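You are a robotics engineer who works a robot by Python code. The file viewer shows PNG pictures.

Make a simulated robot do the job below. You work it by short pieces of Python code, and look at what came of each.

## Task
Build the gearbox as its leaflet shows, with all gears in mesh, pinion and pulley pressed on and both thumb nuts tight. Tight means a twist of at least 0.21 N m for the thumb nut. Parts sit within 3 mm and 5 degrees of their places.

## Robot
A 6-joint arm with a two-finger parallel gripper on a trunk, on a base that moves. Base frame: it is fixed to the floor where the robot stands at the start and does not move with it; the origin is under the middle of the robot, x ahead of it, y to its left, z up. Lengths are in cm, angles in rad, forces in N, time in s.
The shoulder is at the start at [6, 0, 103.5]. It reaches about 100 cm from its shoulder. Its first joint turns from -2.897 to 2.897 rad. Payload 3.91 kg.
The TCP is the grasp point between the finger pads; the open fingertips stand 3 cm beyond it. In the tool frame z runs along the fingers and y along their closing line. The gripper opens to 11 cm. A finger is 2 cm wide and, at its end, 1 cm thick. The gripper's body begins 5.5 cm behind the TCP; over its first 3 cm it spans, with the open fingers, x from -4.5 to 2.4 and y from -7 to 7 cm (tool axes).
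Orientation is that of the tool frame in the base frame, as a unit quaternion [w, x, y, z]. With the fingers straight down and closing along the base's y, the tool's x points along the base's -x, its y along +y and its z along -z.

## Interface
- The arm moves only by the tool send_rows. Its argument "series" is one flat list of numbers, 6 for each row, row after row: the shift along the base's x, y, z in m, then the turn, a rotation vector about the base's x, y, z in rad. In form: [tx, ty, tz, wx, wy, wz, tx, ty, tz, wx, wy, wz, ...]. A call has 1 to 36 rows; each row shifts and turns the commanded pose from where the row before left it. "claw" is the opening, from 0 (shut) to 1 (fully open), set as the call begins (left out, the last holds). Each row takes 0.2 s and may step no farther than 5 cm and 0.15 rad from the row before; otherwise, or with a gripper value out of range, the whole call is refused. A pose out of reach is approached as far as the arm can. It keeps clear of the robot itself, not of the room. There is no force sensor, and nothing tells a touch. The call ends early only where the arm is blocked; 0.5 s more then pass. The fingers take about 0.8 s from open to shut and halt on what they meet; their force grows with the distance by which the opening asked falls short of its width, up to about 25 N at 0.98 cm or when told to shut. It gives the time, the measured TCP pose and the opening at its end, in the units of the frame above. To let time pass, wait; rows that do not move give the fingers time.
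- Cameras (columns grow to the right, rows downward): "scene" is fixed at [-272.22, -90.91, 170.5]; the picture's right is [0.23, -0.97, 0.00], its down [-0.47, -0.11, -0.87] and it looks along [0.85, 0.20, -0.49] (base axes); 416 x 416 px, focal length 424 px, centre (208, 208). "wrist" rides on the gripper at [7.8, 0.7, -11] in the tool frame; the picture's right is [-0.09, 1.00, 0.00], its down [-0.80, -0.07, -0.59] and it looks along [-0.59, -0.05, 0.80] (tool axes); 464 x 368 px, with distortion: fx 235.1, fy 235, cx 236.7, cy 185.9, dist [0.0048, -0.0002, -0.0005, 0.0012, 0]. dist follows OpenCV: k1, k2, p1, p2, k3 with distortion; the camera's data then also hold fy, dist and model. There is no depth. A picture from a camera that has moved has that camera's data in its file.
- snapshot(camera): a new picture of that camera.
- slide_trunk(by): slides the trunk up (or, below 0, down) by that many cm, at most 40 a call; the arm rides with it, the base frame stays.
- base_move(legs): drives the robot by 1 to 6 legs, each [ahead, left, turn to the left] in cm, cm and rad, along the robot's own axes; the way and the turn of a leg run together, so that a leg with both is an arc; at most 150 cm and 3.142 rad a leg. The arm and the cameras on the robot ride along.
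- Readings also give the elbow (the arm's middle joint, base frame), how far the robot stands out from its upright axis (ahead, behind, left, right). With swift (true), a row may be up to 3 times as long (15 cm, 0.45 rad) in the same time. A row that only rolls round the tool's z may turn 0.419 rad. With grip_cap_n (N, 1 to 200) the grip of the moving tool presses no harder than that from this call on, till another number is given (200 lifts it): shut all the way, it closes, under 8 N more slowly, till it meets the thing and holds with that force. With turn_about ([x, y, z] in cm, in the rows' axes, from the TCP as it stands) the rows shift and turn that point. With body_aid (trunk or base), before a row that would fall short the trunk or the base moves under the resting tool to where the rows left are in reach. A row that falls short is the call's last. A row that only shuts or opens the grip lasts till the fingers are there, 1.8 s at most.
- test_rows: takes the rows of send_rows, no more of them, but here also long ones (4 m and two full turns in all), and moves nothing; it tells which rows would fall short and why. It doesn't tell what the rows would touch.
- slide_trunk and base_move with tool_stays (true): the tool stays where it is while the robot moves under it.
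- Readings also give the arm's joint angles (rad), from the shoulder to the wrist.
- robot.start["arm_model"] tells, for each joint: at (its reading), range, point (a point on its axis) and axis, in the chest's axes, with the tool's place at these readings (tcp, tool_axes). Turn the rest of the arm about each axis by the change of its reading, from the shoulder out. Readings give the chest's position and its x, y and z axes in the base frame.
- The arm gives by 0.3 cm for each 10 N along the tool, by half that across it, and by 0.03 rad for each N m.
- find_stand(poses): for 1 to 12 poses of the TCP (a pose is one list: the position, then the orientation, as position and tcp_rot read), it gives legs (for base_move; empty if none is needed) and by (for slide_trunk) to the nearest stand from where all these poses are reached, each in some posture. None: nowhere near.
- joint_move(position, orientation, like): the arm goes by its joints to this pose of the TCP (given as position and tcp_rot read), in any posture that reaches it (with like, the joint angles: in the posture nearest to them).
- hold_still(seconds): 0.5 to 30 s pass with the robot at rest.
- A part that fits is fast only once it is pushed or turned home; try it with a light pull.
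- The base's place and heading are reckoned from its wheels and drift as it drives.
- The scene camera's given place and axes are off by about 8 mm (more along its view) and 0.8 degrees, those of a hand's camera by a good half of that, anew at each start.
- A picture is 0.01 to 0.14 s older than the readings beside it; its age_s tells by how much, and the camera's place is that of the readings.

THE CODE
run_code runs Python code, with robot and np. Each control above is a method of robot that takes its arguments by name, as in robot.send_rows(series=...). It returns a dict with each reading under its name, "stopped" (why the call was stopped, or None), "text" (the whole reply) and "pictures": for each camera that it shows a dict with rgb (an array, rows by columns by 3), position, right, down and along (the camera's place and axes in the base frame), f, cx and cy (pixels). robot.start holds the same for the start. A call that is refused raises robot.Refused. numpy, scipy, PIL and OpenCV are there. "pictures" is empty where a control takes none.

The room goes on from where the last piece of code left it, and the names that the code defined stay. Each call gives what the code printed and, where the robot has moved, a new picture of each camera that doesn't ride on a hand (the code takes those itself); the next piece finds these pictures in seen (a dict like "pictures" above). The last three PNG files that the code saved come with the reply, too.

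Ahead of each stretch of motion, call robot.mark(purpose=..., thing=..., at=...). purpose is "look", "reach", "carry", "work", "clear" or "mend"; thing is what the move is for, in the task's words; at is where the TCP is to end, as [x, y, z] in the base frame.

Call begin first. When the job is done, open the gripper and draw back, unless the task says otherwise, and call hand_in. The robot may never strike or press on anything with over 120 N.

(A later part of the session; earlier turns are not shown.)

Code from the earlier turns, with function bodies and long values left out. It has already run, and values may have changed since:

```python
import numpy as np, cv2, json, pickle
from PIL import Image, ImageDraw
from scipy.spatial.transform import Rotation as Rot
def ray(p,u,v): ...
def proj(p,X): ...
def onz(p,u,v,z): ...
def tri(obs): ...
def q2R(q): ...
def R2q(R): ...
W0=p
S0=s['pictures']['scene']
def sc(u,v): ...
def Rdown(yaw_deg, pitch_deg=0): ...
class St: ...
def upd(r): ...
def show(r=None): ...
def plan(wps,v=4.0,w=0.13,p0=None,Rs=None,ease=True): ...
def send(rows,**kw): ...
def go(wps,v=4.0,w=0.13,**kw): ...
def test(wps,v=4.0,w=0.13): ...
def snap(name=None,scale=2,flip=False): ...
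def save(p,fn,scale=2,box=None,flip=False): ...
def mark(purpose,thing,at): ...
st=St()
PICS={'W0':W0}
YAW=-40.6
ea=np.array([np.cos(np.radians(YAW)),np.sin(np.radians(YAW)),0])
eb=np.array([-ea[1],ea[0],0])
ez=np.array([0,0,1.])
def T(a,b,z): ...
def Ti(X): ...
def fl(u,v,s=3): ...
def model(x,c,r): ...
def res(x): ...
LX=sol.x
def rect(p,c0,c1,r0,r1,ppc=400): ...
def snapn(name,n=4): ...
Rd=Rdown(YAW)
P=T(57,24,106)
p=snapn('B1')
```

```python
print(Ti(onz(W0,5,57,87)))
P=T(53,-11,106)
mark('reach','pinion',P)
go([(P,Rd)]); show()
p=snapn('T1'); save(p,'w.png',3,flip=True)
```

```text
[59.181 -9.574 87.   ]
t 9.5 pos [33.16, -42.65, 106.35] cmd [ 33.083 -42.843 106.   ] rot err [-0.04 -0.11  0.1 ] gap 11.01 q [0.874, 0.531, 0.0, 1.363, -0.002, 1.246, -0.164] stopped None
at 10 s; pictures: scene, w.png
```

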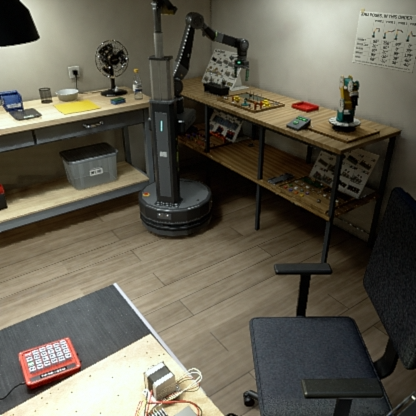

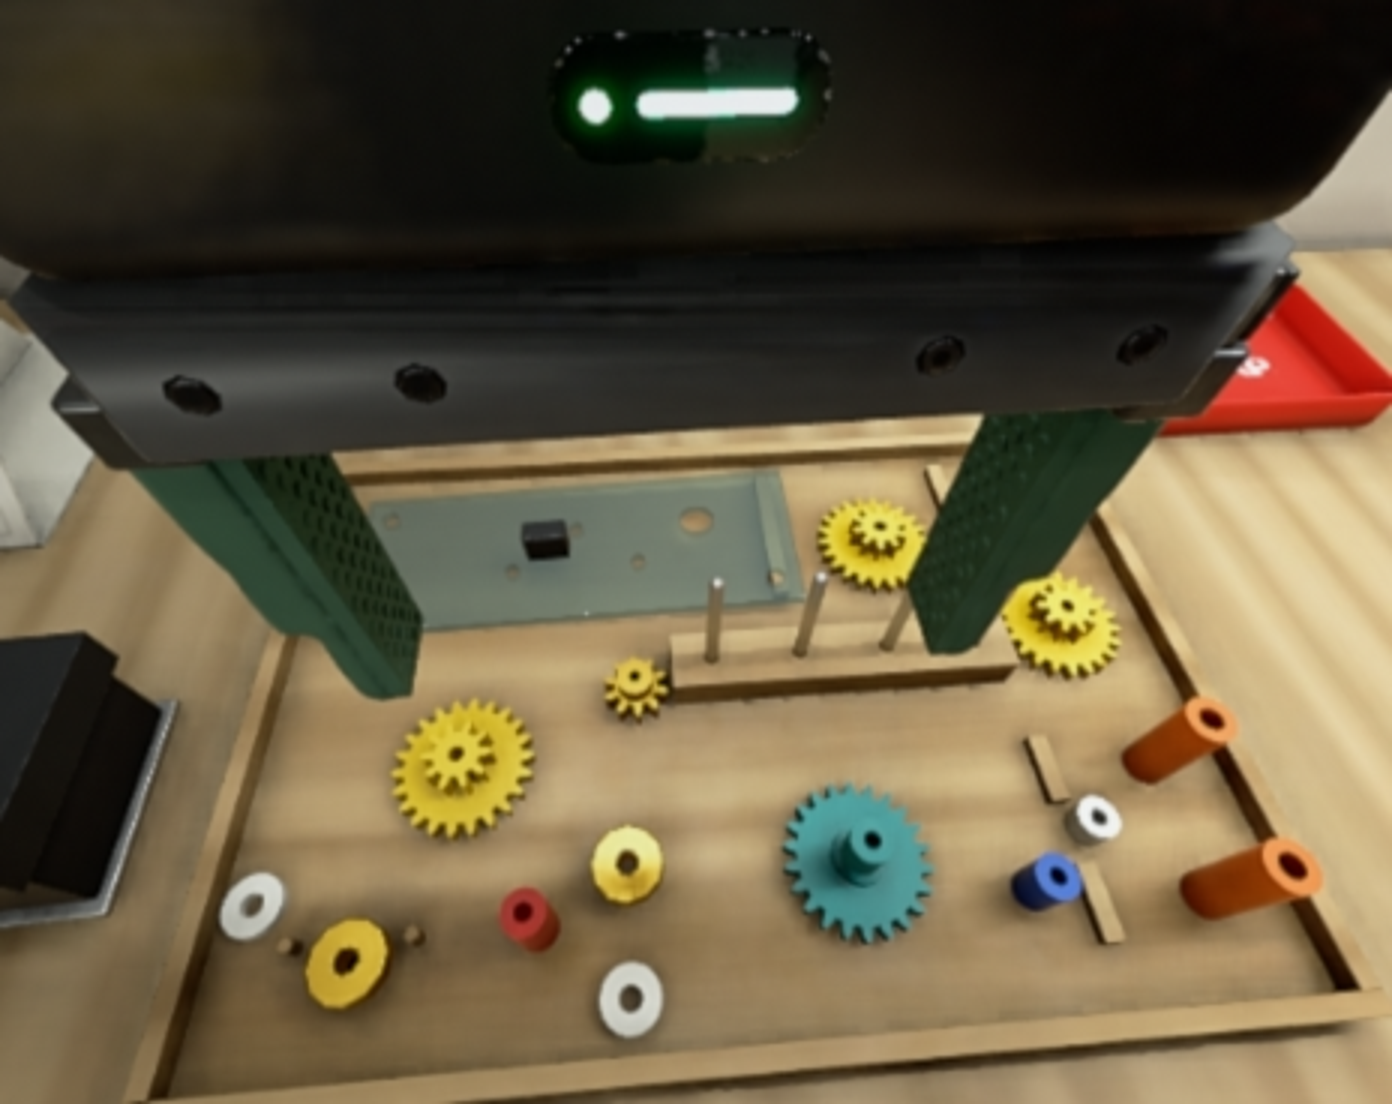

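```python
B1=PICS['B1'];T1=PICS['T1']
def w0(u,v): return (u/2-0.5,v/2-0.5)
F={'H1':[(W0,*w0(377,318)),(B1,*fl(610,848))],
'H2':[(W0,*w0(338,319)),(B1,*fl(701,765))],
'H3':[(W0,*w0(318,285)),(B1,*fl(807,826))],
'H4':[(W0,*w0(277,286)),(B1,*fl(882,745))],
'mot':[(W0,*w0(391,356)),(B1,*fl(503,770))],
'studL':[(W0,*w0(409,415)),(B1,*fl(322,655))],
'studR':[(W0,*w0(221,266)),(B1,*fl(1147,781))],
'gearA':[(W0,*w0(97,143)),(B1,*fl(1323,774)),(T1,*fl(456,754))],
'wash1':[(W0,*w0(206,147)),(B1,*fl(1181,931)),(T1,*fl(252,906))],
'nut1':[(W0,*w0(160,92)),(B1,*fl(1348,990)),(T1,*fl(346,962))],
'nut2':[(W0,*w0(21,35)),(T1,*fl(627,863))],
'red':[(W0,*w0(52,45)),(T1,*fl(522,912))],
'blkFR':[(W0,*w0(217,283)),(B1,*fl(989,650)),(T1,*fl(84,633))],
'cov':[(W0,*w0(144,298)),(B1,*fl(1072,650))],
}
for k,v in F.items():
    X,e=tri(v); print(k,Ti(X),np.round(e,2))
save(T1,'a.png',6,box=(200,20,420,200),flip=True)
save(T1,'b.png',6,box=(10,20,270,220),flip=True)
g=np.clip((B1['img']/255)**0.6*300,0,255).astype(np.uint8)
save(g,'c.png',5,box=(70,20,370,170),flip=True)
```

```text
H1 [55.206 26.302 92.41 ] [0.05 0.05]
H2 [57.717 23.052 92.314] [0. 0.]
H3 [55.265 19.753 92.5  ] [0.03 0.03]
H4 [57.793 16.506 92.407] [0.05 0.05]
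mot [57.678 29.622 93.658] [0.13 0.13]
studL [59.075 33.403 99.511] [0.28 0.28]
studR [ 53.586  13.001 100.195] [0.11 0.11]
gearA [56.258 -2.005 88.891] [0.14 0.08 0.07]
wash1 [51.551  5.551 87.44 ] [0.09 0.05 0.05]
nut1 [49.204  1.289 88.25 ] [0.16 0.11 0.07]
nut2 [51.602 -8.807 88.058] [0.09 0.09]
red [49.809 -5.284 90.472] [0.1 0.1]
blkFR [60.756 11.71  93.04 ] [0.3  0.16 0.15]
cov [59.887  9.67  97.877] [1.95 1.95]
at 10 s; pictures: a.png, b.png, c.png
```

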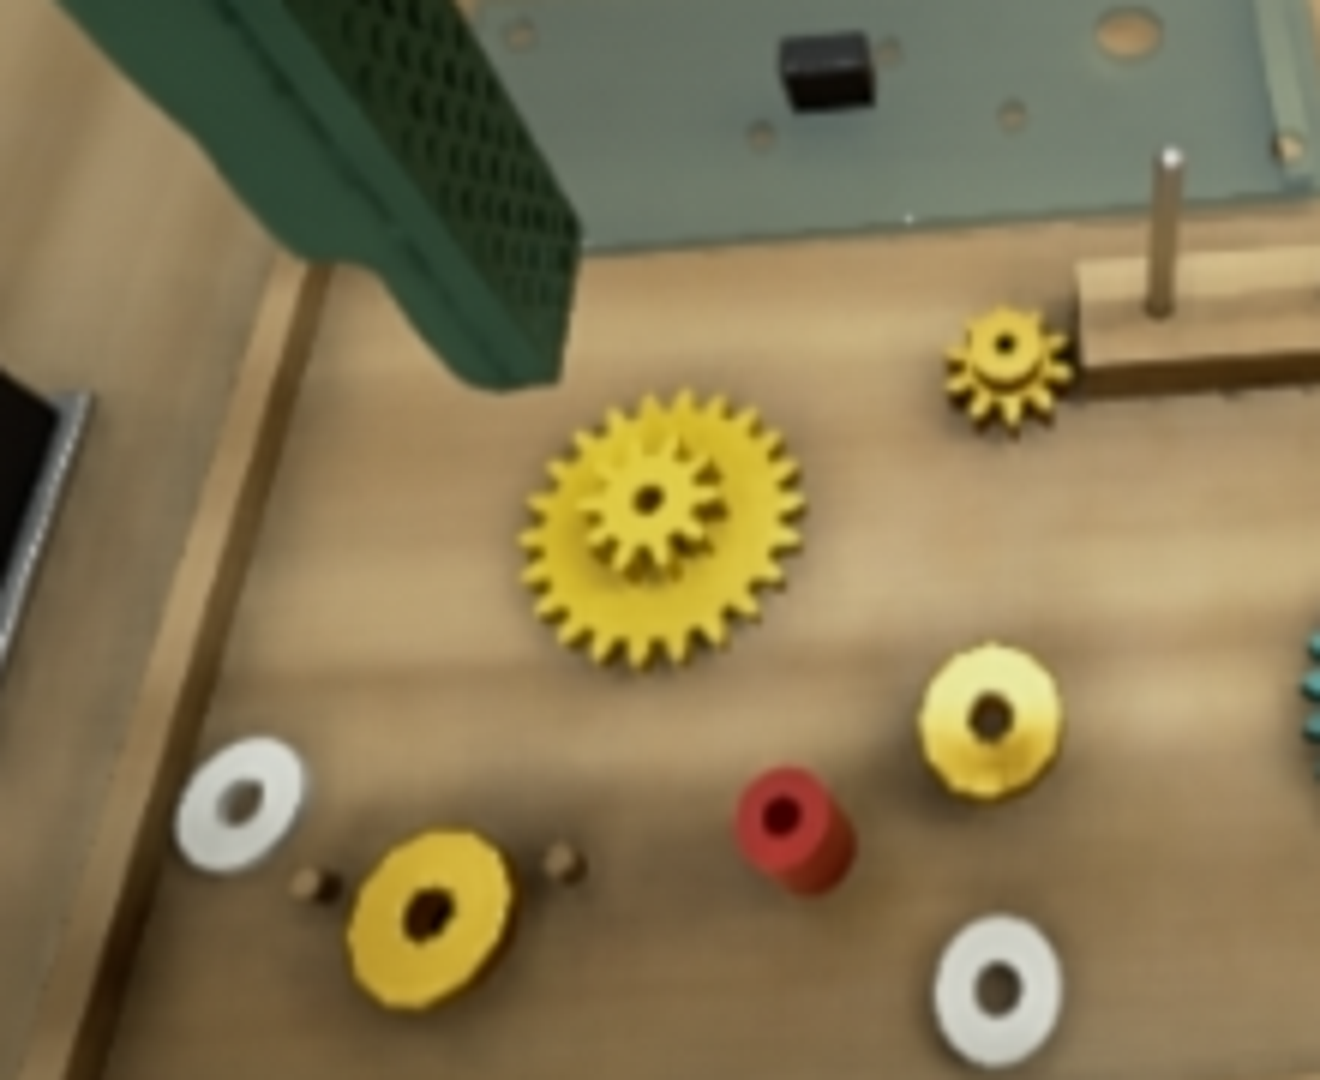

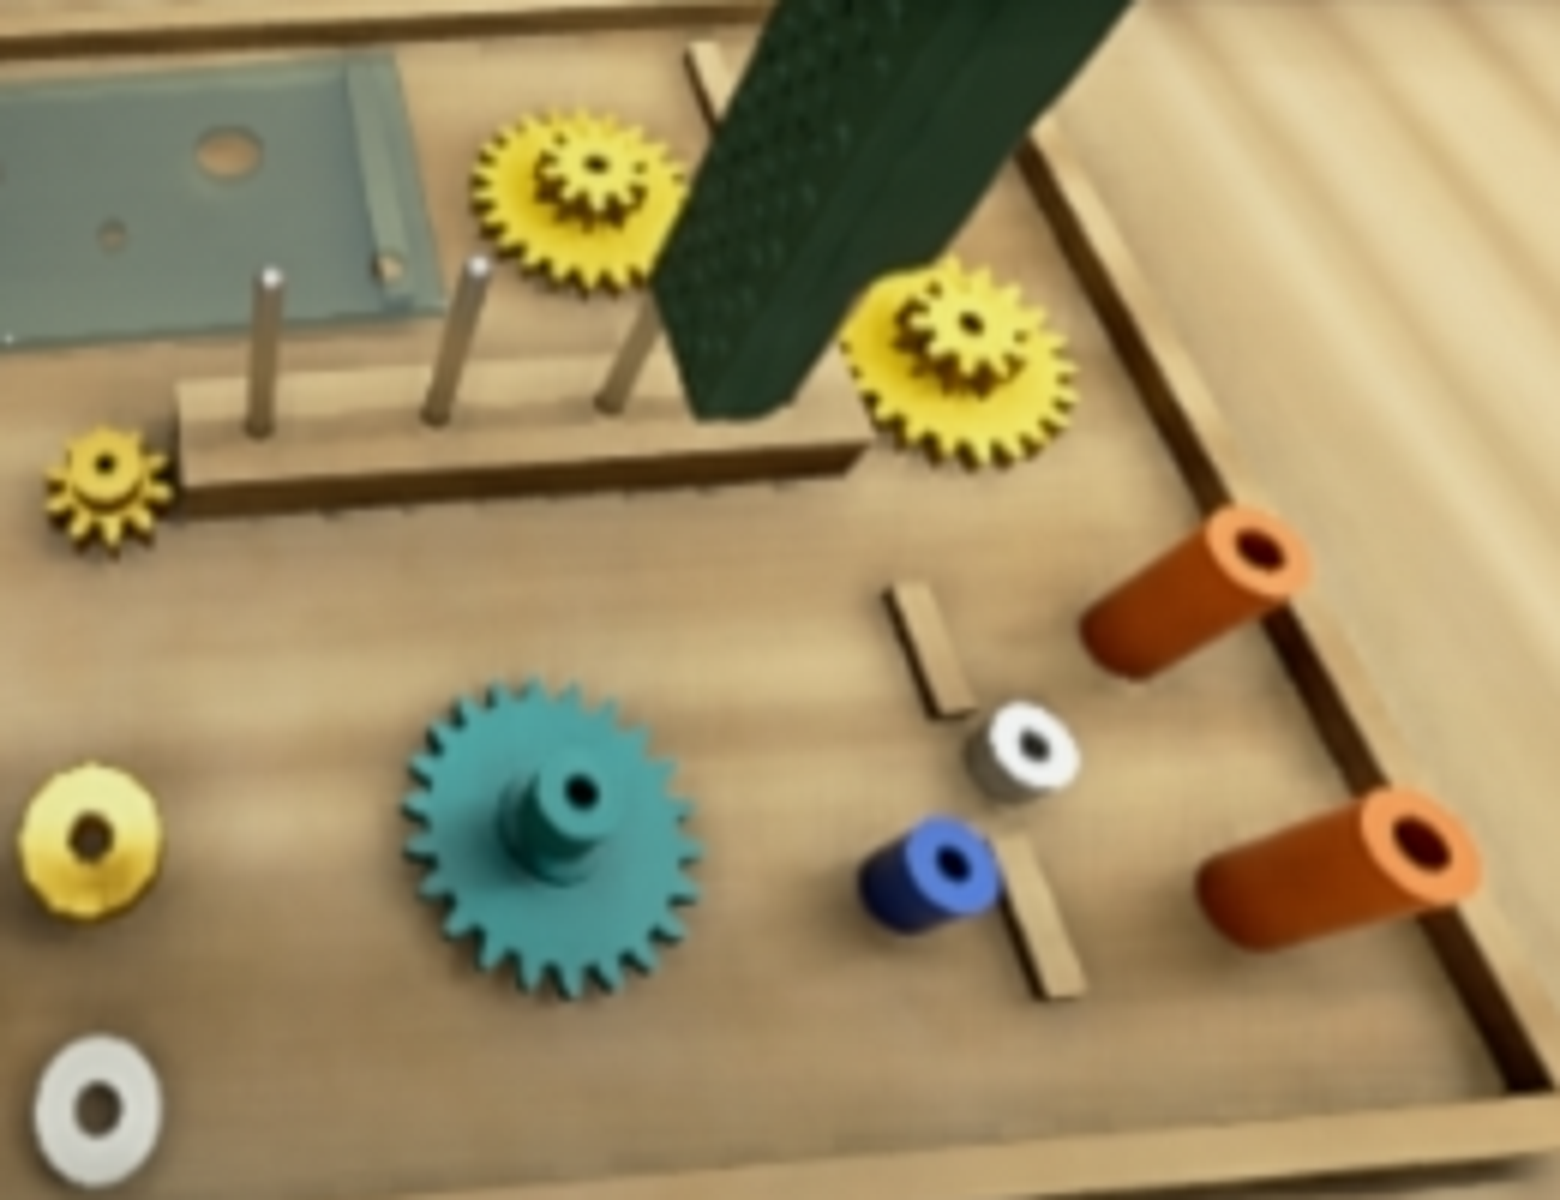

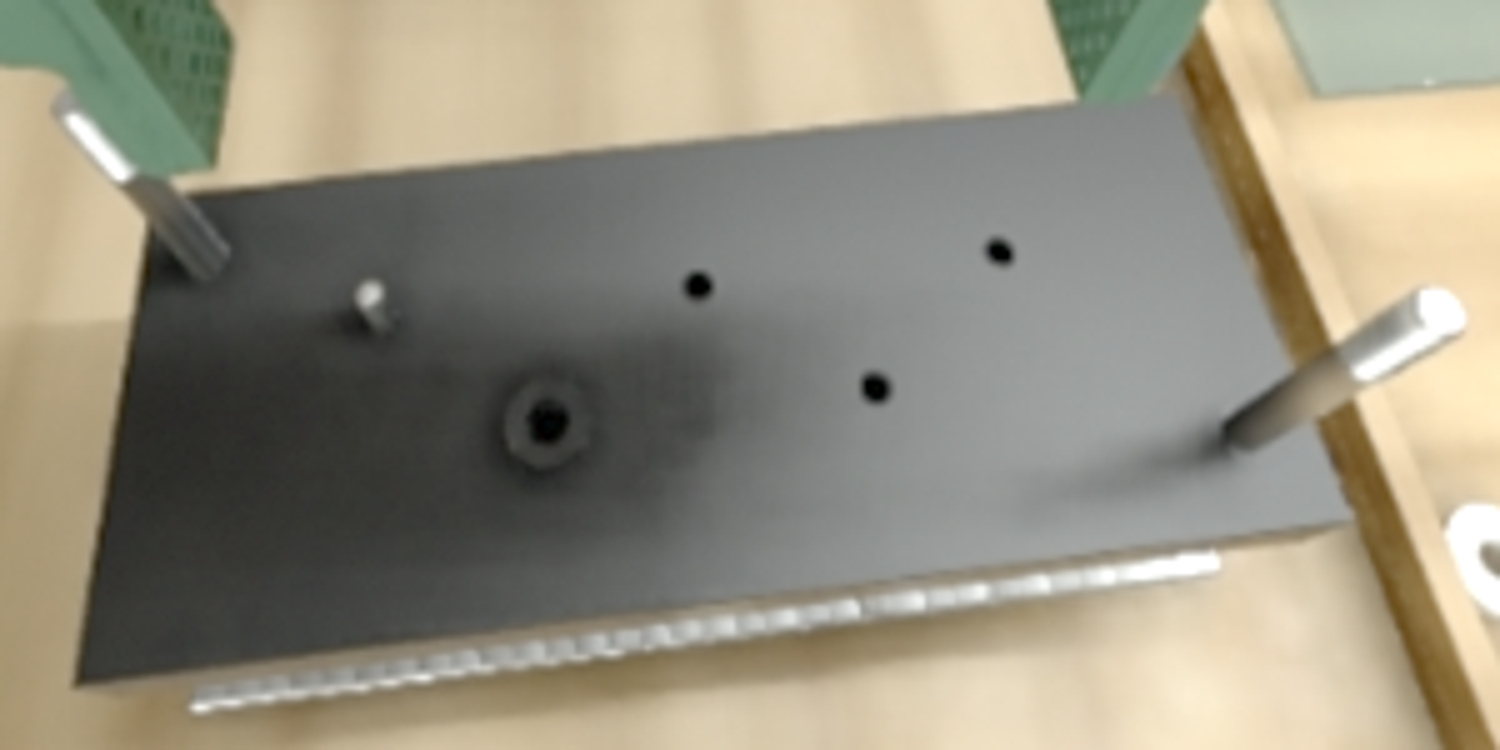

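```python
Rc_nom=Rot.from_rotvec(np.radians([-27.52,-30.15,91.5])); tc_nom=np.array([7.75,0.7,-11.05])
Kc=dict(f=235.1,fy=235.0,cx=236.7,cy=185.9,dist=np.array([0.0048,-0.0002,-0.0005,0.0012,0]))
def mkcam(pos,R):
    M=R.as_matrix(); d=dict(Kc); d.update(position=np.array(pos),right=M[:,0],down=M[:,1],along=M[:,2]); return d
toolcam=mkcam(tc_nom,Rc_nom)
def view(p,fn,box,scale,pts=None,lines=None,gamma=1.0,gain=1.0,grid=False):
    """flipped view of box (u0,v0,u1,v1) in raw px"""
    img=p['img'] if 'img' in p else p['rgb'].astype(float)
    g=np.clip((img/255)**gamma*255*gain,0,255).astype(np.uint8)
    im=Image.fromarray(g).crop(box); im=im.resize((im.width*scale,im.height*scale),Image.BICUBIC).rotate(180)
    d=ImageDraw.Draw(im)
    f=lambda u,v:((box[2]-0.5-u)*scale-0.5,(box[3]-0.5-v)*scale-0.5)
    if lines:
        for L in lines:
            col='red'
            if isinstance(L,tuple): L,col=L
            d.line([f(*q) for q in L],fill=col,width=1)
    if pts is not None:
        for q in pts:
            x,y=f(*q); d.line([(x-4,y),(x+4,y)],fill='red'); d.line([(x,y-4),(x,y+4)],fill='red')
    if fn: im.save(fn)
    return im
def unv(box,scale,x,y): return (box[2]-0.5-(x+0.5)/scale,box[3]-0.5-(y+0.5)/scale)
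L=[]
for sg in(-1,1):
    y=sg*5.505
    L.append(proj(toolcam,[[1,y,-4],[1,y,3],[-1,y,3],[-1,y,-4]])); L.append(proj(toolcam,[[1,y,3],[1,y+sg,3],[1,y+sg,-4]]))
view(B1,'a.png',(310,120,430,230),10,lines=L,gamma=0.6)
view(B1,'b.png',(70,130,190,240),10,lines=L,gamma=0.6)
```

```text
at 10 s; pictures: a.png, b.png
```

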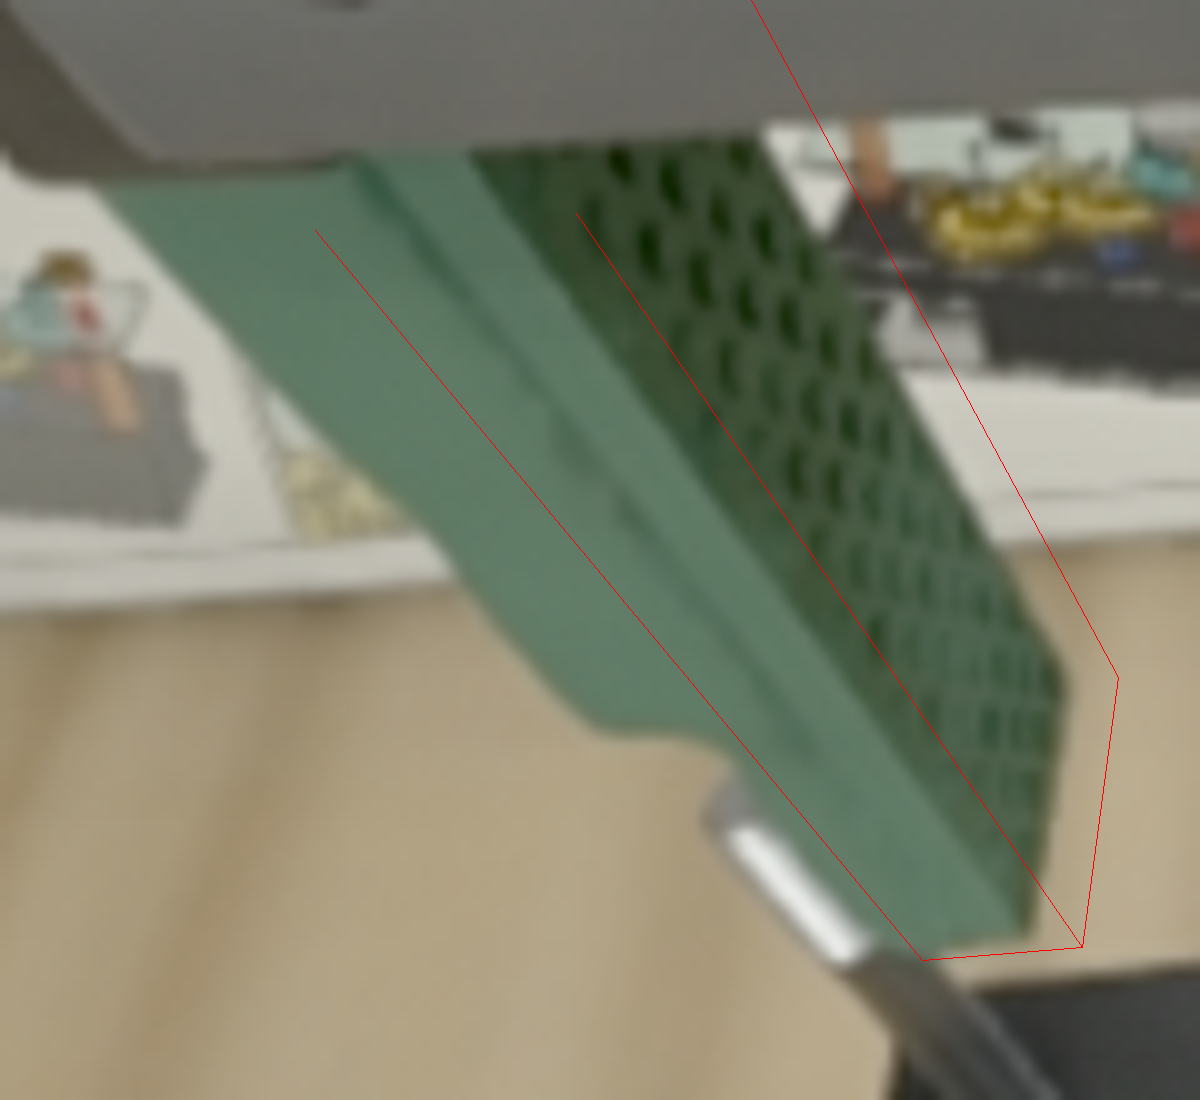

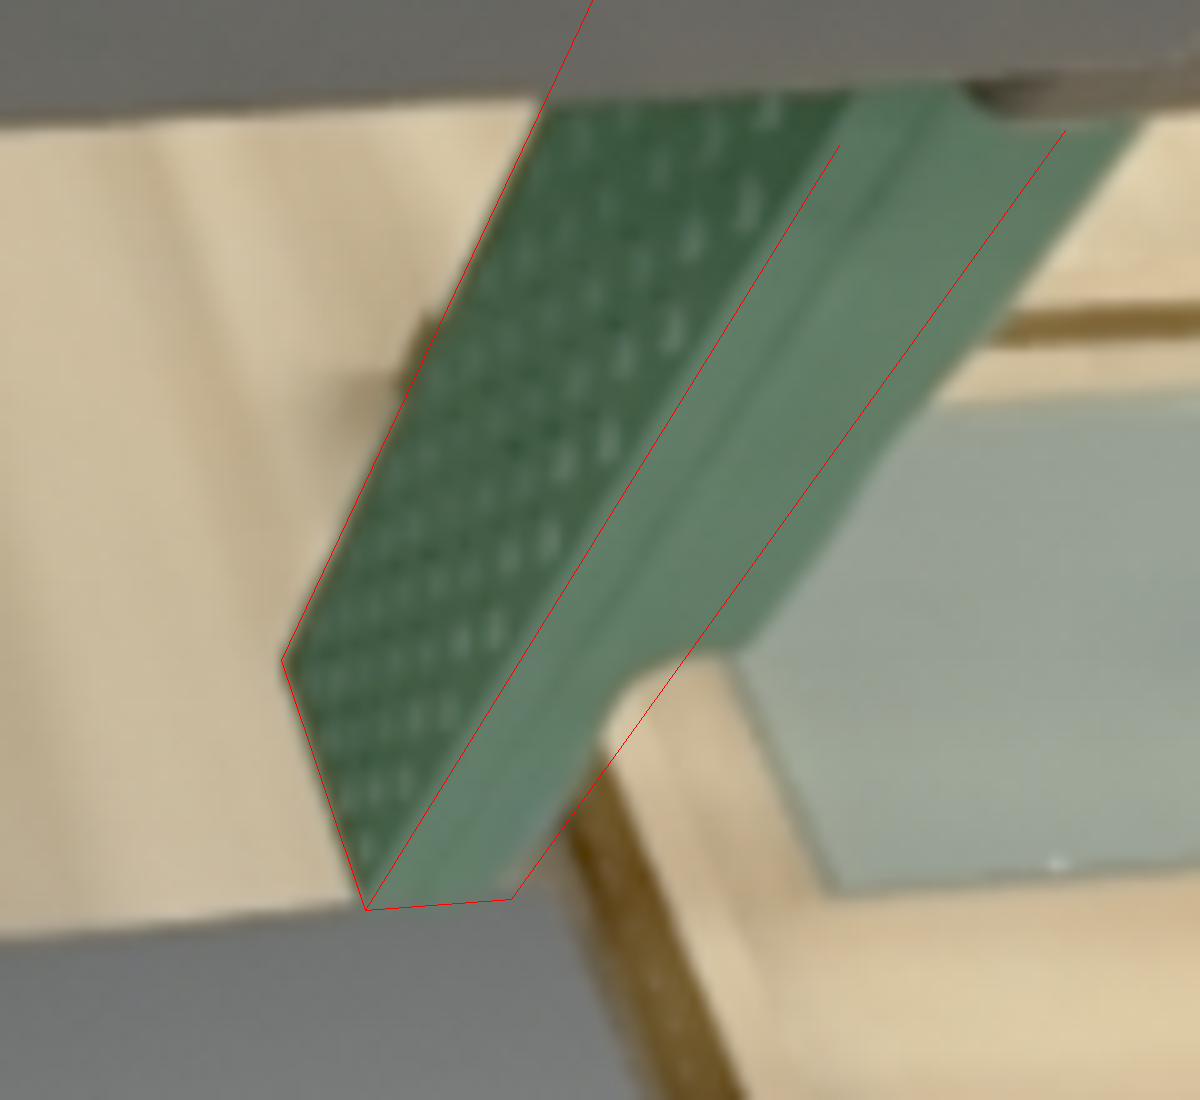

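```python
lib3=r'''
from scipy.ndimage import map_coordinates, gaussian_filter1d
from scipy.optimize import least_squares
def getimg(p): return p['img'] if 'img' in p else p['rgb'].astype(float)
def fproj(pos,M,X):
    c=(np.atleast_2d(X)-pos)@M
    x=c[:,0]/c[:,2];y=c[:,1]/c[:,2];r2=x*x+y*y
    k1,k2,p1,p2,_=Kc['dist'];k=1+k1*r2+k2*r2*r2
    return np.stack([Kc['f']*(x*k+2*p1*x*y+p2*(r2+2*x*x))+Kc['cx'],Kc['fy']*(y*k+p1*(r2+2*y*y)+2*p2*x*y)+Kc['cy']],1)
def edges(img,uv,nrm,rng=3.0,w=None,sign=0,along=1.0):
    """search along nrm for strongest edge. w: colour weights (then sign is used)"""
    s=np.arange(-rng-1,rng+1.01,0.1);t=np.stack([-nrm[:,1],nrm[:,0]],1)
    prof=0
    offs=[-along,0,along] if along>0 else [0]
    for o in offs:
        P=uv[:,None,:]+s[None,:,None]*nrm[:,None,:]+o*t[:,None,:]
        prof=prof+np.stack([map_coordinates(img[...,c],[P[...,1],P[...,0]],order=3,mode='nearest') for c in range(3)],-1)
    prof=prof/len(offs)
    g=gaussian_filter1d(prof,4,axis=1,order=1)*10
    if w is None: m=np.linalg.norm(g,axis=2)
    else:
        m=g@np.array(w,float); m=m*sign if sign else np.abs(m)
    m=m[:,10:-10];s=s[10:-10]
    i=np.argmax(m,1);ok=(i>0)&(i<len(s)-1);i=np.clip(i,1,len(s)-2);k=np.arange(len(i))
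    a,b,c=m[k,i-1],m[k,i],m[k,i+1]
    d=s[i]+0.1*np.clip(0.5*(a-c)/(a-2*b+c-1e-9),-1,1)
    return uv+d[:,None]*nrm,b*ok,d
def normals(uv,closed=False):
    t=(np.roll(uv,-1,0)-np.roll(uv,1,0)) if closed else np.gradient(uv,axis=0)
    t=t/np.linalg.norm(t,axis=1,keepdims=True); return np.stack([t[:,1],-t[:,0]],1)
def seg(A,B,n): return np.array(A,float)+np.linspace(0,1,n)[:,None]*(np.array(B,float)-np.array(A,float))
def circ(C,r,n=36,a0=0,a1=None):
    a=np.linspace(0,2*np.pi,n,endpoint=False) if a1 is None else np.linspace(a0,a1,n)
    return np.array(C,float)+r*np.stack([np.cos(a),np.sin(a),0*a],1)
'''
open('lib3.py','w').write(lib3); exec(lib3)
def fing_curves(g,w=1.0,zt=3.0):
    C=[]
    for sg in(-1,1):
        y=sg*g/2
        C+=[seg([-w,y,-2.0],[-w,y,2.6],14),seg([w,y,-4],[w,y,2.0],14),seg([-0.75,y,zt],[0.7,y,zt],8),seg([w,y+sg*0.2,zt],[w,y+sg*0.55,zt],3)]
    return C
def camx(x): return tc_nom+x[:3],(Rot.from_rotvec(x[3:6])*Rc_nom).as_matrix()
x=np.zeros(9);x[1]=-0.15;x[6:]=[11.01,1,3]
for it,rng in enumerate([4,2,1.5]):
    obs=[]
    for n,p in PICS.items():
        for ci,c in enumerate(fing_curves(*x[6:])):
            uv=fproj(*camx(x),c);nr=normals(uv);e,m,d=edges(getimg(p),uv,nr,rng)
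            obs.append((n,ci,e,nr,m>6))
    def res(x):
        C=fing_curves(*x[6:]);r=[((fproj(*camx(x),C[ci])-e)*nr).sum(1)[ok]/0.5 for n,ci,e,nr,ok in obs]
        return np.r_[np.concatenate(r),x[:3]/0.3,x[3:6]/0.006,(x[6]-11.0)/0.01,(x[7]-1)/0.02,(x[8]-3)/0.01]
    x=least_squares(res,x,loss='soft_l1').x; print(x[:3],np.degrees(x[3:6]),x[6:])
C=fing_curves(*x[6:])
for n,ci,e,nr,ok in obs:
    r=((fproj(*camx(x),C[ci])-e)*nr).sum(1)[ok]
    if len(r): print(n,ci,len(r),np.round(np.median(r),2),np.round(r.std(),2),end=' | ')
    if ci==7: print()
xf=x.copy()
```

```text
[-0.158 -0.177  0.359] [ 0.07  -0.058 -0.06 ] [11.001  0.954  3.   ]
[-0.166 -0.171  0.357] [ 0.088 -0.044 -0.04 ] [11.001  0.953  3.   ]
[-0.168 -0.168  0.36 ] [ 0.097 -0.044 -0.037] [11.001  0.953  3.   ]
W0 0 14 0.02 0.17 | W0 1 13 -0.56 0.15 | W0 2 7 0.28 0.04 | W0 3 3 0.23 0.22 | W0 4 14 -0.05 0.09 | W0 5 11 0.53 0.19 | W0 6 7 -0.1 0.18 | W0 7 3 -0.21 0.22 | 
L1 0 14 -0.15 0.08 | L1 1 13 0.12 0.18 | L1 2 8 -0.15 0.24 | L1 3 3 -0.3 0.19 | L1 4 14 -0.13 0.38 | L1 5 14 -0.02 0.26 | L1 6 8 -0.05 0.24 | L1 7 3 -0.47 0.31 | 
L2 0 13 -0.12 0.08 | L2 1 14 0.17 0.09 | L2 2 8 -0.02 0.04 | L2 3 3 -0.09 0.17 | L2 4 13 -0.03 0.35 | L2 5 11 -0.04 0.1 | L2 6 8 0.07 0.39 | L2 7 3 0.13 0.19 | 
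B1 0 12 -0.03 0.16 | B1 1 14 0.22 0.09 | B1 2 8 -0.01 0.05 | B1 4 12 0.04 0.06 | B1 5 14 -0.1 0.07 | B1 6 8 0.03 0.1 | B1 7 3 0.12 0.07 | 
T1 0 14 -0.04 0.13 | T1 1 8 0.25 0.14 | T1 2 8 -0.08 0.07 | T1 3 3 -0.09 0.17 | T1 4 14 -0.04 0.09 | T1 5 14 -0.02 0.05 | T1 6 8 0.07 0.11 | T1 7 3 0.11 0.18 |
at 10 s; pictures: none, as the robot has not moved
```

```python
lib4=r'''
TM=np.stack([ea,eb,ez],0)   # table = TM @ base
RT=Rot.from_matrix(TM)
def prior_pose(p):
    """tool pose in table frame from TCP and camera readings"""
    Rc=Rot.from_matrix(np.stack([p['right'],p['down'],p['along']],1))
    R2=Rc*Rc_nom.inv(); R=Rot.from_rotvec(0.5*(R2*p['tR'].inv()).as_rotvec())*p['tR']
    t=0.5*(p['tcp']+p['position']-R.apply(tc_nom))
    return TM@t,RT*R
def tool_pose(p,d=None):
    if 'pp' not in p: p['pp']=prior_pose(p)
    d=p.get('d',np.zeros(6)) if d is None else d
    t,R=p['pp']; return t+d[:3],Rot.from_rotvec(d[3:])*R
def cam_pose(p,d=None,m=None):
    m=MOUNT if m is None else m
    t,R=tool_pose(p,d)
    return t+R.apply(tc_nom+m[:3]),(R*Rot.from_rotvec(m[3:6])*Rc_nom).as_matrix()
def cam(p):
    pos,M=cam_pose(p); return mkcam(pos,Rot.from_matrix(M))
def pj(p,X): return fproj(*cam_pose(p),np.array(X,float))
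def bz(p,uv,z): return onz(cam(p),uv[0],uv[1],z)
def tcam(): return tc_nom+MOUNT[:3],(Rot.from_rotvec(MOUNT[3:6])*Rc_nom).as_matrix()
def selfmask(p):
    if 'mask' in p: return p['mask']
    m=np.zeros((368,464),np.uint8);g=p['gap']/2
    for sg in(-1,1):
        for z0,z1,th in[(-5,0.8,2.0),(0,3.05,1.0)]:
            P=np.array([[x,sg*(g+y),z] for x in(-1.05,1.05) for y in(-0.05,th) for z in(z0,z1)])
            cv2.fillConvexPoly(m,cv2.convexHull(np.round(fproj(*tcam(),P)).astype(np.int32)),1)
    cv2.fillConvexPoly(m,np.array([[20,232],[450,209],[464,367],[0,367]],np.int32),1)
    p['mask']=cv2.dilate(m,np.ones((5,5),np.uint8)); return p['mask']
def vis(p,uv):
    u=np.round(uv).astype(int);ok=(u[:,0]>3)&(u[:,0]<460)&(u[:,1]>3)&(u[:,1]<364)
    ok[ok]&=selfmask(p)[u[ok,1],u[ok,0]]==0
    return ok
def topview(p,a0,a1,b0,b1,z,ppc=40,gamma=1.0,gain=1.0):
    A=a1-(np.arange(int((a1-a0)*ppc))+0.5)/ppc;B=b1-(np.arange(int((b1-b0)*ppc))+0.5)/ppc
    X=np.stack(np.broadcast_arrays(A[:,None],B[None,:],z),-1)
    uv=pj(p,X.reshape(-1,3)).reshape(len(A),len(B),2).astype(np.float32)
    o=cv2.remap(getimg(p).astype(np.float32),uv[...,0],uv[...,1],cv2.INTER_CUBIC)
    im=Image.fromarray(np.clip((np.clip(o,0,255)/255)**gamma*255*gain,0,255).astype(np.uint8));d=ImageDraw.Draw(im)
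    stp=1 if ppc>=30 else 2
    for a in range(int(np.ceil(a0)),int(a1)+1,stp): y=(a1-a)*ppc;d.line([(0,y),(8,y)],fill='red');d.text((10,y-5),str(a),fill='red')
    for b in range(int(np.ceil(b0)),int(np.floor(b1))+1,stp): x=(b1-b)*ppc;d.line([(x,0),(x,8)],fill='red');d.text((x-6,10),str(b),fill='red')
    return im
'''
open('lib4.py','w').write(lib4); exec(lib4)
MOUNT=xf[:6].copy()
F['blkFR']=F['blkFR']; 
for k,v in F.items():
    X,e=tri([(cam(p),u,w) for p,u,w in v]); print(k,X,np.round(e,2))
topview(T1,44,76,-36,10,87.5,30).save('a.png')
topview(B1,50,63,10,37,92.2,50,gamma=0.6).save('b.png')
topview(W0,50,63,10,37,92.2,50,gamma=0.6).save('c.png')
```

```text
H1 [55.307 26.111 92.323] [0. 0.]
H2 [57.76  22.902 92.305] [0.03 0.03]
H3 [55.379 19.637 92.413] [0.05 0.05]
H4 [57.883 16.428 92.327] [0.06 0.06]
mot [57.736 29.395 93.568] [0.08 0.08]
studL [59.23  33.222 99.168] [0.2 0.2]
studR [53.758 12.939 99.956] [0.11 0.11]
gearA [56.492 -2.12  88.556] [0.1  0.1  0.01]
wash1 [51.784  5.412 87.098] [0.04 0.06 0.03]
nut1 [49.448  1.155 87.909] [0.12 0.13 0.03]
nut2 [51.856 -8.919 87.693] [0.03 0.03]
red [50.057 -5.398 90.099] [0.04 0.04]
blkFR [60.953 11.586 92.687] [0.25 0.18 0.08]
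cov [60.016  9.631 97.67 ] [1.95 1.95]
at 10 s; pictures: a.png, b.png, c.png
```

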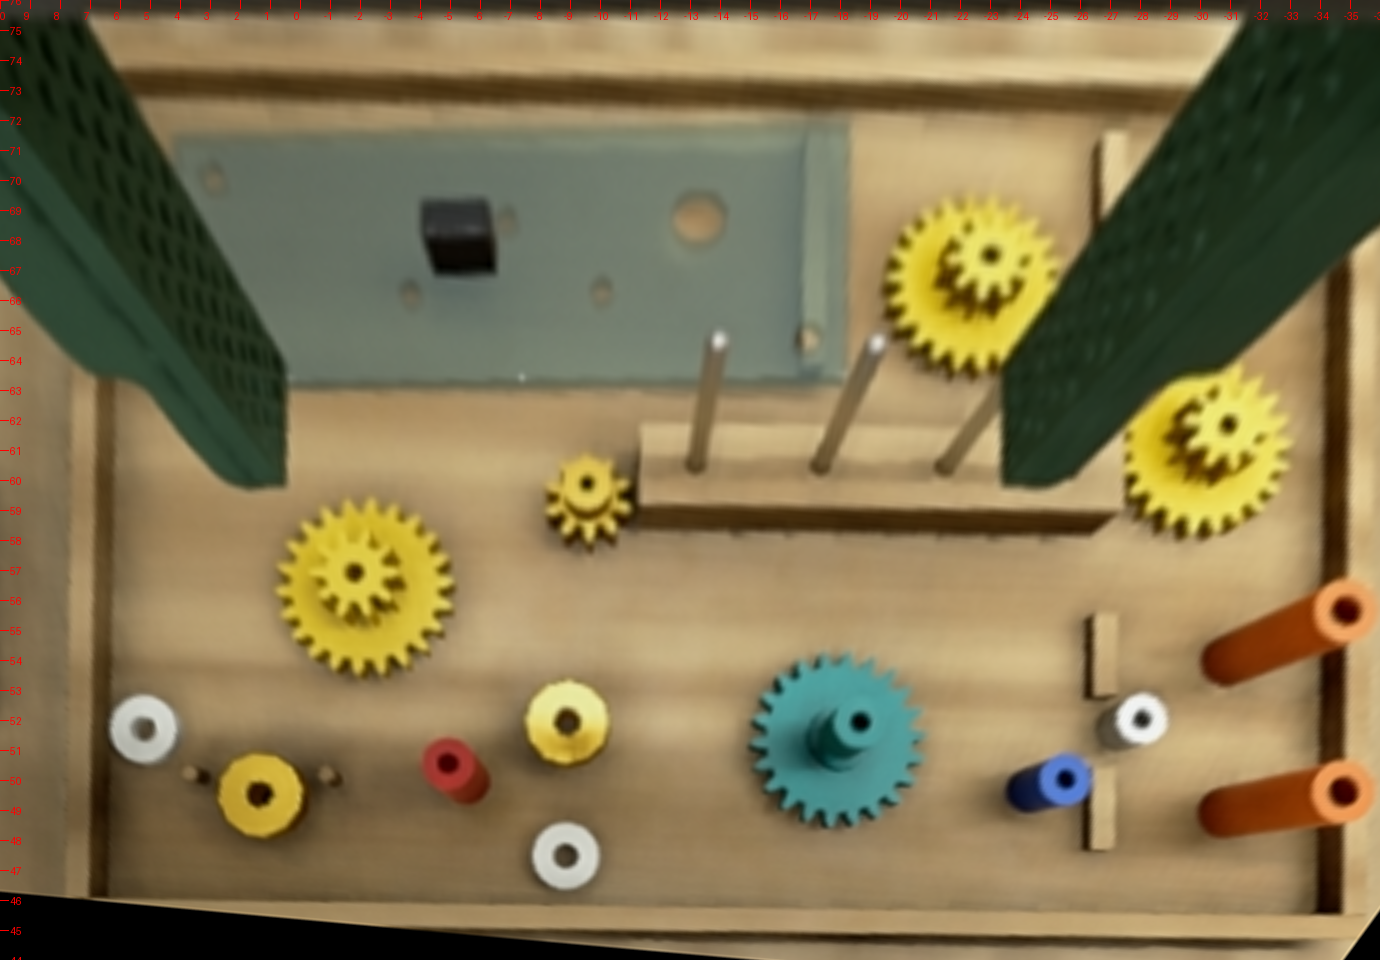

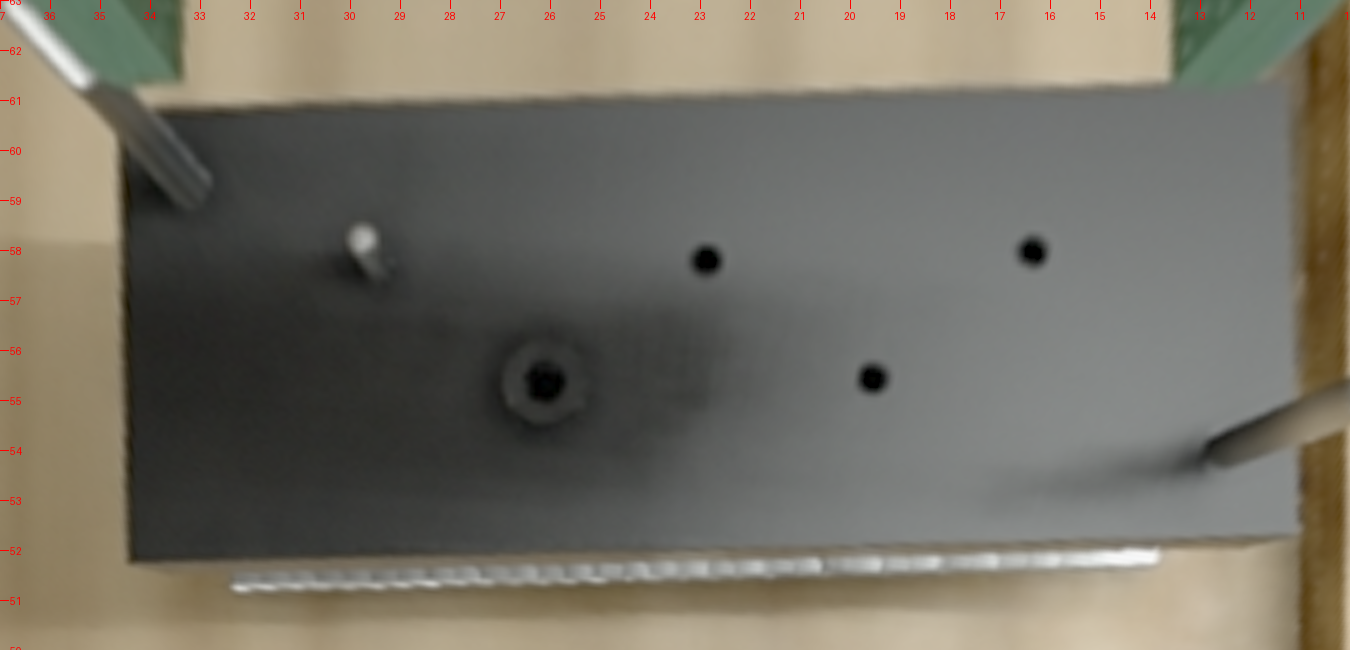

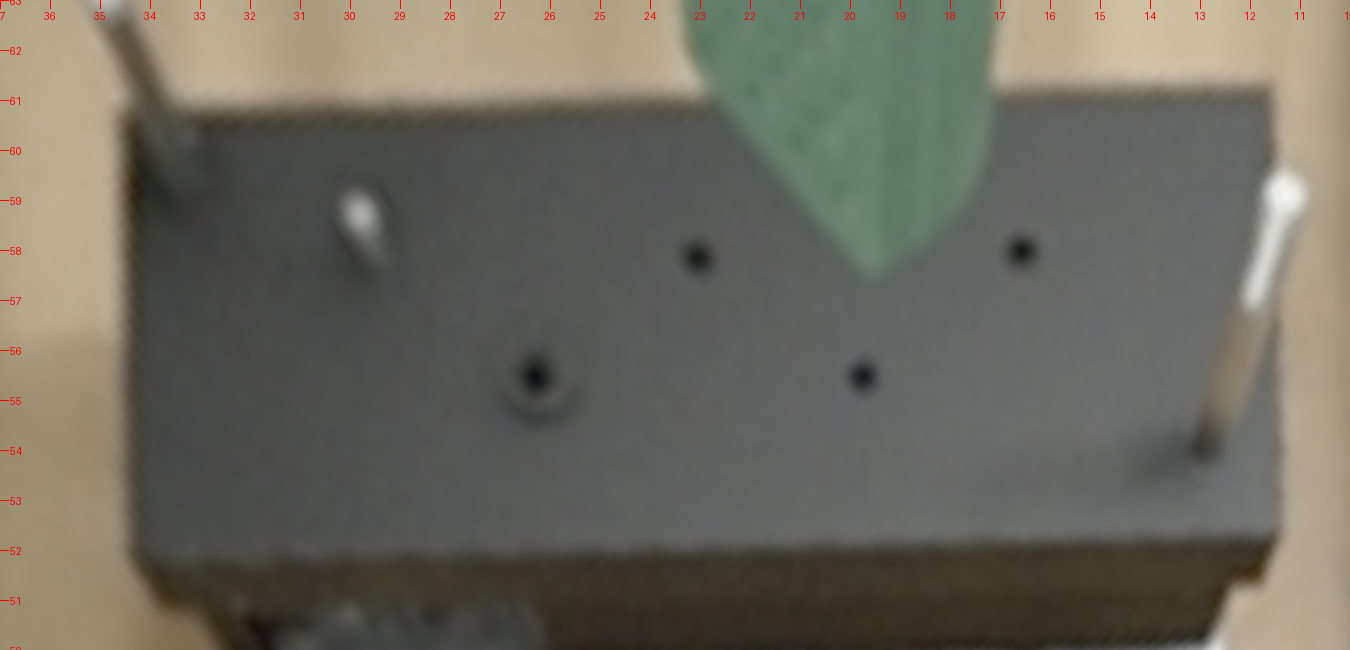

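```python
lib5=r'''
PAR={};PRI={};CUR={};OBS={}
def par(n,v,s=5.0,force=False):
    if n not in PAR or force: PAR[n]=float(v);PRI[n]=(float(v),s)
def curve(n,pars,fn,closed=False,**kw): CUR[n]=dict(pars=pars,fn=fn,closed=closed,**kw)
def cpts(n,cpos,vals=None):
    c=CUR[n]; return c['fn'](cpos,*(vals if vals is not None else [PAR[k] for k in c['pars']]))
def addcirc(n,a,b,z,r,nn=20,**kw):
    ps=[]
    for k,v in zip('abzr',(a,b,z,r)):
        if isinstance(v,str): ps.append(v)
        else: par(n+'.'+k,v,force=True,s=5.0 if k!='r' else 0.3);ps.append(n+'.'+k)
    curve(n,ps,lambda c,a,b,z,r:circ([a,b,z],r,nn),True,**kw)
def observe(pn,n,rng=2.0,thr=5,sig=0.3,keep=None,**kw):
    p=PICS[pn];pos,M=cam_pose(p);c=CUR[n];X=cpts(n,pos);uv=fproj(pos,M,X);nr=normals(uv,c['closed'])
    if c['closed'] and ((uv-uv.mean(0))*nr).sum()<0: nr=-nr
    ok=vis(p,uv)&((X-pos)@M[:,2]>1)
    if keep is not None: ok&=keep(X)
    if ok.sum()<3: OBS.pop((pn,n),None); return 0
    k=dict(w=c.get('w'),sign=c.get('sign',0),along=0 if c['closed'] else 1.0);k.update(kw)
    e=uv.copy();m=np.zeros(len(uv));e[ok],m[ok],_=edges(getimg(p),uv[ok],nr[ok],rng,**k)
    ok&=m>thr
    if ok.sum()<3: OBS.pop((pn,n),None); return 0
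    OBS[(pn,n)]=dict(e=e,nr=nr,ok=ok,sig=sig,opt=dict(thr=thr,sig=sig,keep=keep,**kw)); return int(ok.sum())
def reobserve(rng=1.5,pics=None,names=None):
    for (pn,n),o in list(OBS.items()):
        if (pics is None or pn in pics) and (names is None or n in names): observe(pn,n,rng,**o['opt'])
def ores(pn,n,o,d=None,m=None,vals=None,pose=None):
    pos,M=pose if pose is not None else cam_pose(PICS[pn],d,m)
    return ((fproj(pos,M,cpts(n,pos,vals))-o['e'])*o['nr']).sum(1)[o['ok']]
PSIG=np.array([.08,.08,.08,.0015,.0015,.0015])
def BA(pics=None,pars=None,mount=False,it=5,only=None,verbose=False):
    """pics: pictures whose pose is free; pars: free parameters (None = all)"""
    global MOUNT,COV
    pics=list(PICS) if pics is None else pics; pars=list(PAR) if pars is None else pars
    ob=[(pn,n,o) for (pn,n),o in OBS.items() if (mount or pn in pics or any(k in pars for k in CUR[n]['pars'])) and (only is None or pn in only)]
    pics=[pn for pn in pics if any(o[0]==pn for o in ob)]
    ix={};k=6 if mount else 0
    for pn in pics: ix['@'+pn]=k;k+=6;PICS[pn].setdefault('d',np.zeros(6))
    for n in pars: ix[n]=k;k+=1
    for _ in range(it):
        H=np.zeros((k,k));g=np.zeros(k);poses={}
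        for pn,n,o in ob:
            p=PICS[pn]
            if pn not in poses:
                d=p.get('d',np.zeros(6));E=np.eye(6)*1e-5
                poses[pn]=(cam_pose(p),[cam_pose(p,d+e) for e in E] if pn in pics else [],[cam_pose(p,d,MOUNT+e) for e in E] if mount else [])
            p0,pd,pm=poses[pn];r=ores(pn,n,o,pose=p0);J=[];I=[]
            for i,q in enumerate(pd): J.append((ores(pn,n,o,pose=q)-r)/1e-5);I.append(ix['@'+pn]+i)
            for i,q in enumerate(pm): J.append((ores(pn,n,o,pose=q)-r)/1e-5);I.append(i)
            v=[PAR[a] for a in CUR[n]['pars']]
            for i,a in enumerate(CUR[n]['pars']):
                if a in ix: u=list(v);u[i]+=1e-5;J.append((ores(pn,n,o,vals=u,pose=p0)-r)/1e-5);I.append(ix[a])
            if not J: continue
            J=np.array(J).T;w=1/o['sig']**2/(1+(r/0.5)**2)*min(1,8/len(r))
            H[np.ix_(I,I)]+=J.T@(J*w[:,None]);g[I]+=J.T@(w*r)
        if mount: H[:6,:6]+=MH;g[:6]+=MH@(MOUNT-M0)
        for pn in pics:
            i=ix['@'+pn];s=PICS[pn].get('psig',PSIG);H[i:i+6,i:i+6]+=np.diag(1/s**2);g[i:i+6]+=PICS[pn]['d']/s**2
        for n in pars: i=ix[n];H[i,i]+=1/PRI[n][1]**2;g[i]+=(PAR[n]-PRI[n][0])/PRI[n][1]**2
        dx=-np.linalg.solve(H,g)
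        if mount: MOUNT=MOUNT+dx[:6]
        for pn in pics: PICS[pn]['d']=PICS[pn]['d']+dx[ix['@'+pn]:ix['@'+pn]+6]
        for n in pars: PAR[n]+=dx[ix[n]]
    sd=np.sqrt(np.diag(np.linalg.inv(H)));COV={n:sd[i] if n[0]!='@' else sd[i:i+6] for n,i in ix.items()}
    if mount: COV['mount']=sd[:6]
def report(pics=None):
    for pn in (pics or PICS):
        s=[f"{n}:{o['ok'].sum()}/{np.sqrt(np.mean(ores(pn,n,o)**2)):.2f}" for (q,n),o in OBS.items() if q==pn]
        if s: d=PICS[pn].get('d',np.zeros(6));print(pn,'d',np.round(d[:3],3),np.round(np.degrees(d[3:]),2),' '.join(s))
def pp(*pre):
    print('  '.join(f"{k}={v:.3f}"+(f"({COV[k]:.3f})" if k in COV else '') for k,v in PAR.items() if k.startswith(pre)))
def overlay(pn,fn,box=(0,0,464,240),scale=3,names=None,extra=(),**kw):
    p=PICS[pn];pos,M=cam_pose(p);L=[]
    for n in (names if names is not None else [n for (q,n) in OBS if q==pn]):
        uv=fproj(pos,M,cpts(n,pos)); L.append(np.r_[uv,uv[:1]] if CUR[n]['closed'] else uv)
    for X in extra: L.append((fproj(pos,M,X),'cyan'))
    return view(p,fn,box,scale,lines=L,**kw)
def Pv(n,ks='abz'): return np.array([PAR[n+'.'+k] for k in ks])
def silh(c,a,b,r,z0,z1,sg,n=8):
    d=np.array([a-c[0],b-c[1]]);D=np.linalg.norm(d);d=d/D;t=np.array([-d[1],d[0]])
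    s=min(r/D,0.99);q=np.array([a,b])+r*(-s*d+sg*np.sqrt(1-s*s)*t)
    return seg([*q,z0],[*q,z1],n)
'''
open('lib5.py','w').write(lib5); exec(lib5)
sol=least_squares(res,xf,loss='soft_l1');Hh=sol.jac.T@sol.jac/6; Hh[6,6]=1/0.06**2+Hh[6,6]-1e4/6; Cm=np.linalg.inv(Hh)[:6,:6]; print(np.sqrt(np.diag(Cm)))
MH=np.linalg.inv(Cm);M0=xf[:6].copy()
for n,v in dict(ca=56.5,cb=22.95,th=0.022,z0=92.5,hl=11.5,hw=4.5).items(): par('B.'+n,v)
def blk(ca,cb,th,z0,u,v,dz=0):
    u=np.array(u,float);v=np.array(v,float)
    return np.stack(np.broadcast_arrays(ca+u*np.cos(th)-v*np.sin(th),cb+u*np.sin(th)+v*np.cos(th),z0+dz),-1)
BP=['B.ca','B.cb','B.th','B.z0','B.hl','B.hw']
curve('Bfar',BP,lambda c,ca,cb,th,z,hl,hw:blk(ca,cb,th,z,hw,np.linspace(-11,9.5,24)))
curve('Bnear',BP,lambda c,ca,cb,th,z,hl,hw:blk(ca,cb,th,z,-hw,np.linspace(-11,11,24)))
curve('Bleft',BP,lambda c,ca,cb,th,z,hl,hw:blk(ca,cb,th,z,np.linspace(-4,2.5,12),hl))
curve('Bright',BP,lambda c,ca,cb,th,z,hl,hw:blk(ca,cb,th,z,np.linspace(-1,4.1,12),-hl))
LUM=[.33,.33,.33]
par('H.r',0.27,0.1)
for n,(a,b) in dict(H2=(57.76,22.9),H3=(55.38,19.64),H4=(57.88,16.43)).items(): addcirc(n,a,b,'B.z0','H.r',16,w=LUM,sign=1)
addcirc('H1',55.3,26.1,92.6,0.3,16,w=LUM,sign=1)
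addcirc('gA',56.49,-2.12,88.55,0.27,16,w=LUM,sign=1)
addcirc('w1',51.78,5.41,87.1,1.1,24,w=[0,0,1],sign=-1)
addcirc('n1',49.45,1.155,87.9,0.42,16,w=LUM,sign=1)
addcirc('n2',51.86,-8.92,87.7,0.42,16,w=LUM,sign=1)
addcirc('red',50.06,-5.4,90.1,0.27,16,w=[1,0,0],sign=1)
for pn in['W0','B1','T1']:
    for n in CUR: observe(pn,n,2.0,thr=2.5)
for k in [('T1','Bnear'),('T1','H1'),('T1','H2'),('T1','H3'),('T1','H4'),('T1','Bleft')]: OBS.pop(k,None)
for i in range(3):
    BA(mount=True); reobserve(1.5)
BA(mount=True);report();pp('B','H','g','w','n','r');print(MOUNT,COV['mount'])
overlay('W0','a.png',(0,0,260,220),6,gamma=0.7);overlay('B1','b.png',(0,0,400,220),4,gamma=0.7);overlay('T1','c.png',(200,0,464,200),5,gamma=0.7)
```

```text
[0.056 0.051 0.09  0.002 0.003 0.003]
W0 d [ 0.034 -0.025  0.041] [-0.   -0.02  0.01] Bfar:15/0.07 Bnear:23/0.21 Bleft:12/0.11 Bright:10/0.45 H2:16/0.18 H3:16/0.17 H4:16/0.13 H1:16/0.49 gA:16/0.09 w1:24/0.14 n1:16/0.10 n2:16/0.14 red:16/0.14
B1 d [-0.031  0.02  -0.026] [-0.03  0.01 -0.01] Bfar:21/0.11 Bnear:18/0.47 Bleft:12/0.07 Bright:11/0.11 H2:16/0.12 H3:16/0.09 H4:16/0.08 H1:16/0.19 gA:16/0.07 w1:24/0.38 n1:16/0.16
T1 d [-0.003  0.004 -0.015] [-0. -0. -0.] Bfar:3/0.06 Bright:12/0.09 gA:16/0.07 w1:24/0.14 n1:16/0.16 n2:16/0.17 red:16/0.11
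B.ca=56.383(0.092)  B.cb=22.865(0.069)  B.th=0.023(0.002)  B.z0=92.709(0.129)  B.hl=11.473(0.033)  B.hw=4.473(0.015)  H.r=0.290(0.006)  H2.a=57.580(0.095)  H2.b=22.900(0.067)  H3.a=55.257(0.088)  H3.b=19.648(0.063)  H4.a=57.735(0.091)  H4.b=16.503(0.063)  H1.a=55.128(0.099)  H1.b=26.038(0.071)  H1.z=93.015(0.178)  H1.r=0.399(0.010)  gA.a=56.475(0.093)  gA.b=-2.176(0.072)  gA.z=88.628(0.142)  gA.r=0.299(0.008)  w1.a=51.795(0.087)  w1.b=5.361(0.066)  w1.z=87.154(0.143)  w1.r=1.112(0.008)  n1.a=49.469(0.084)  n1.b=1.118(0.066)  n1.z=88.011(0.143)  n1.r=0.421(0.007)  n2.a=51.816(0.093)  n2.b=-8.964(0.079)  n2.z=88.003(0.162)  n2.r=0.423(0.010)  red.a=50.080(0.084)  red.b=-5.443(0.071)  red.z=90.186(0.147)  red.r=0.299(0.009)
[-0.16  -0.13   0.354  0.003 -0.001  0.001] [0.049 0.032 0.084 0.001 0.002 0.002]
at 10 s; pictures: a.png, b.png, c.png
```

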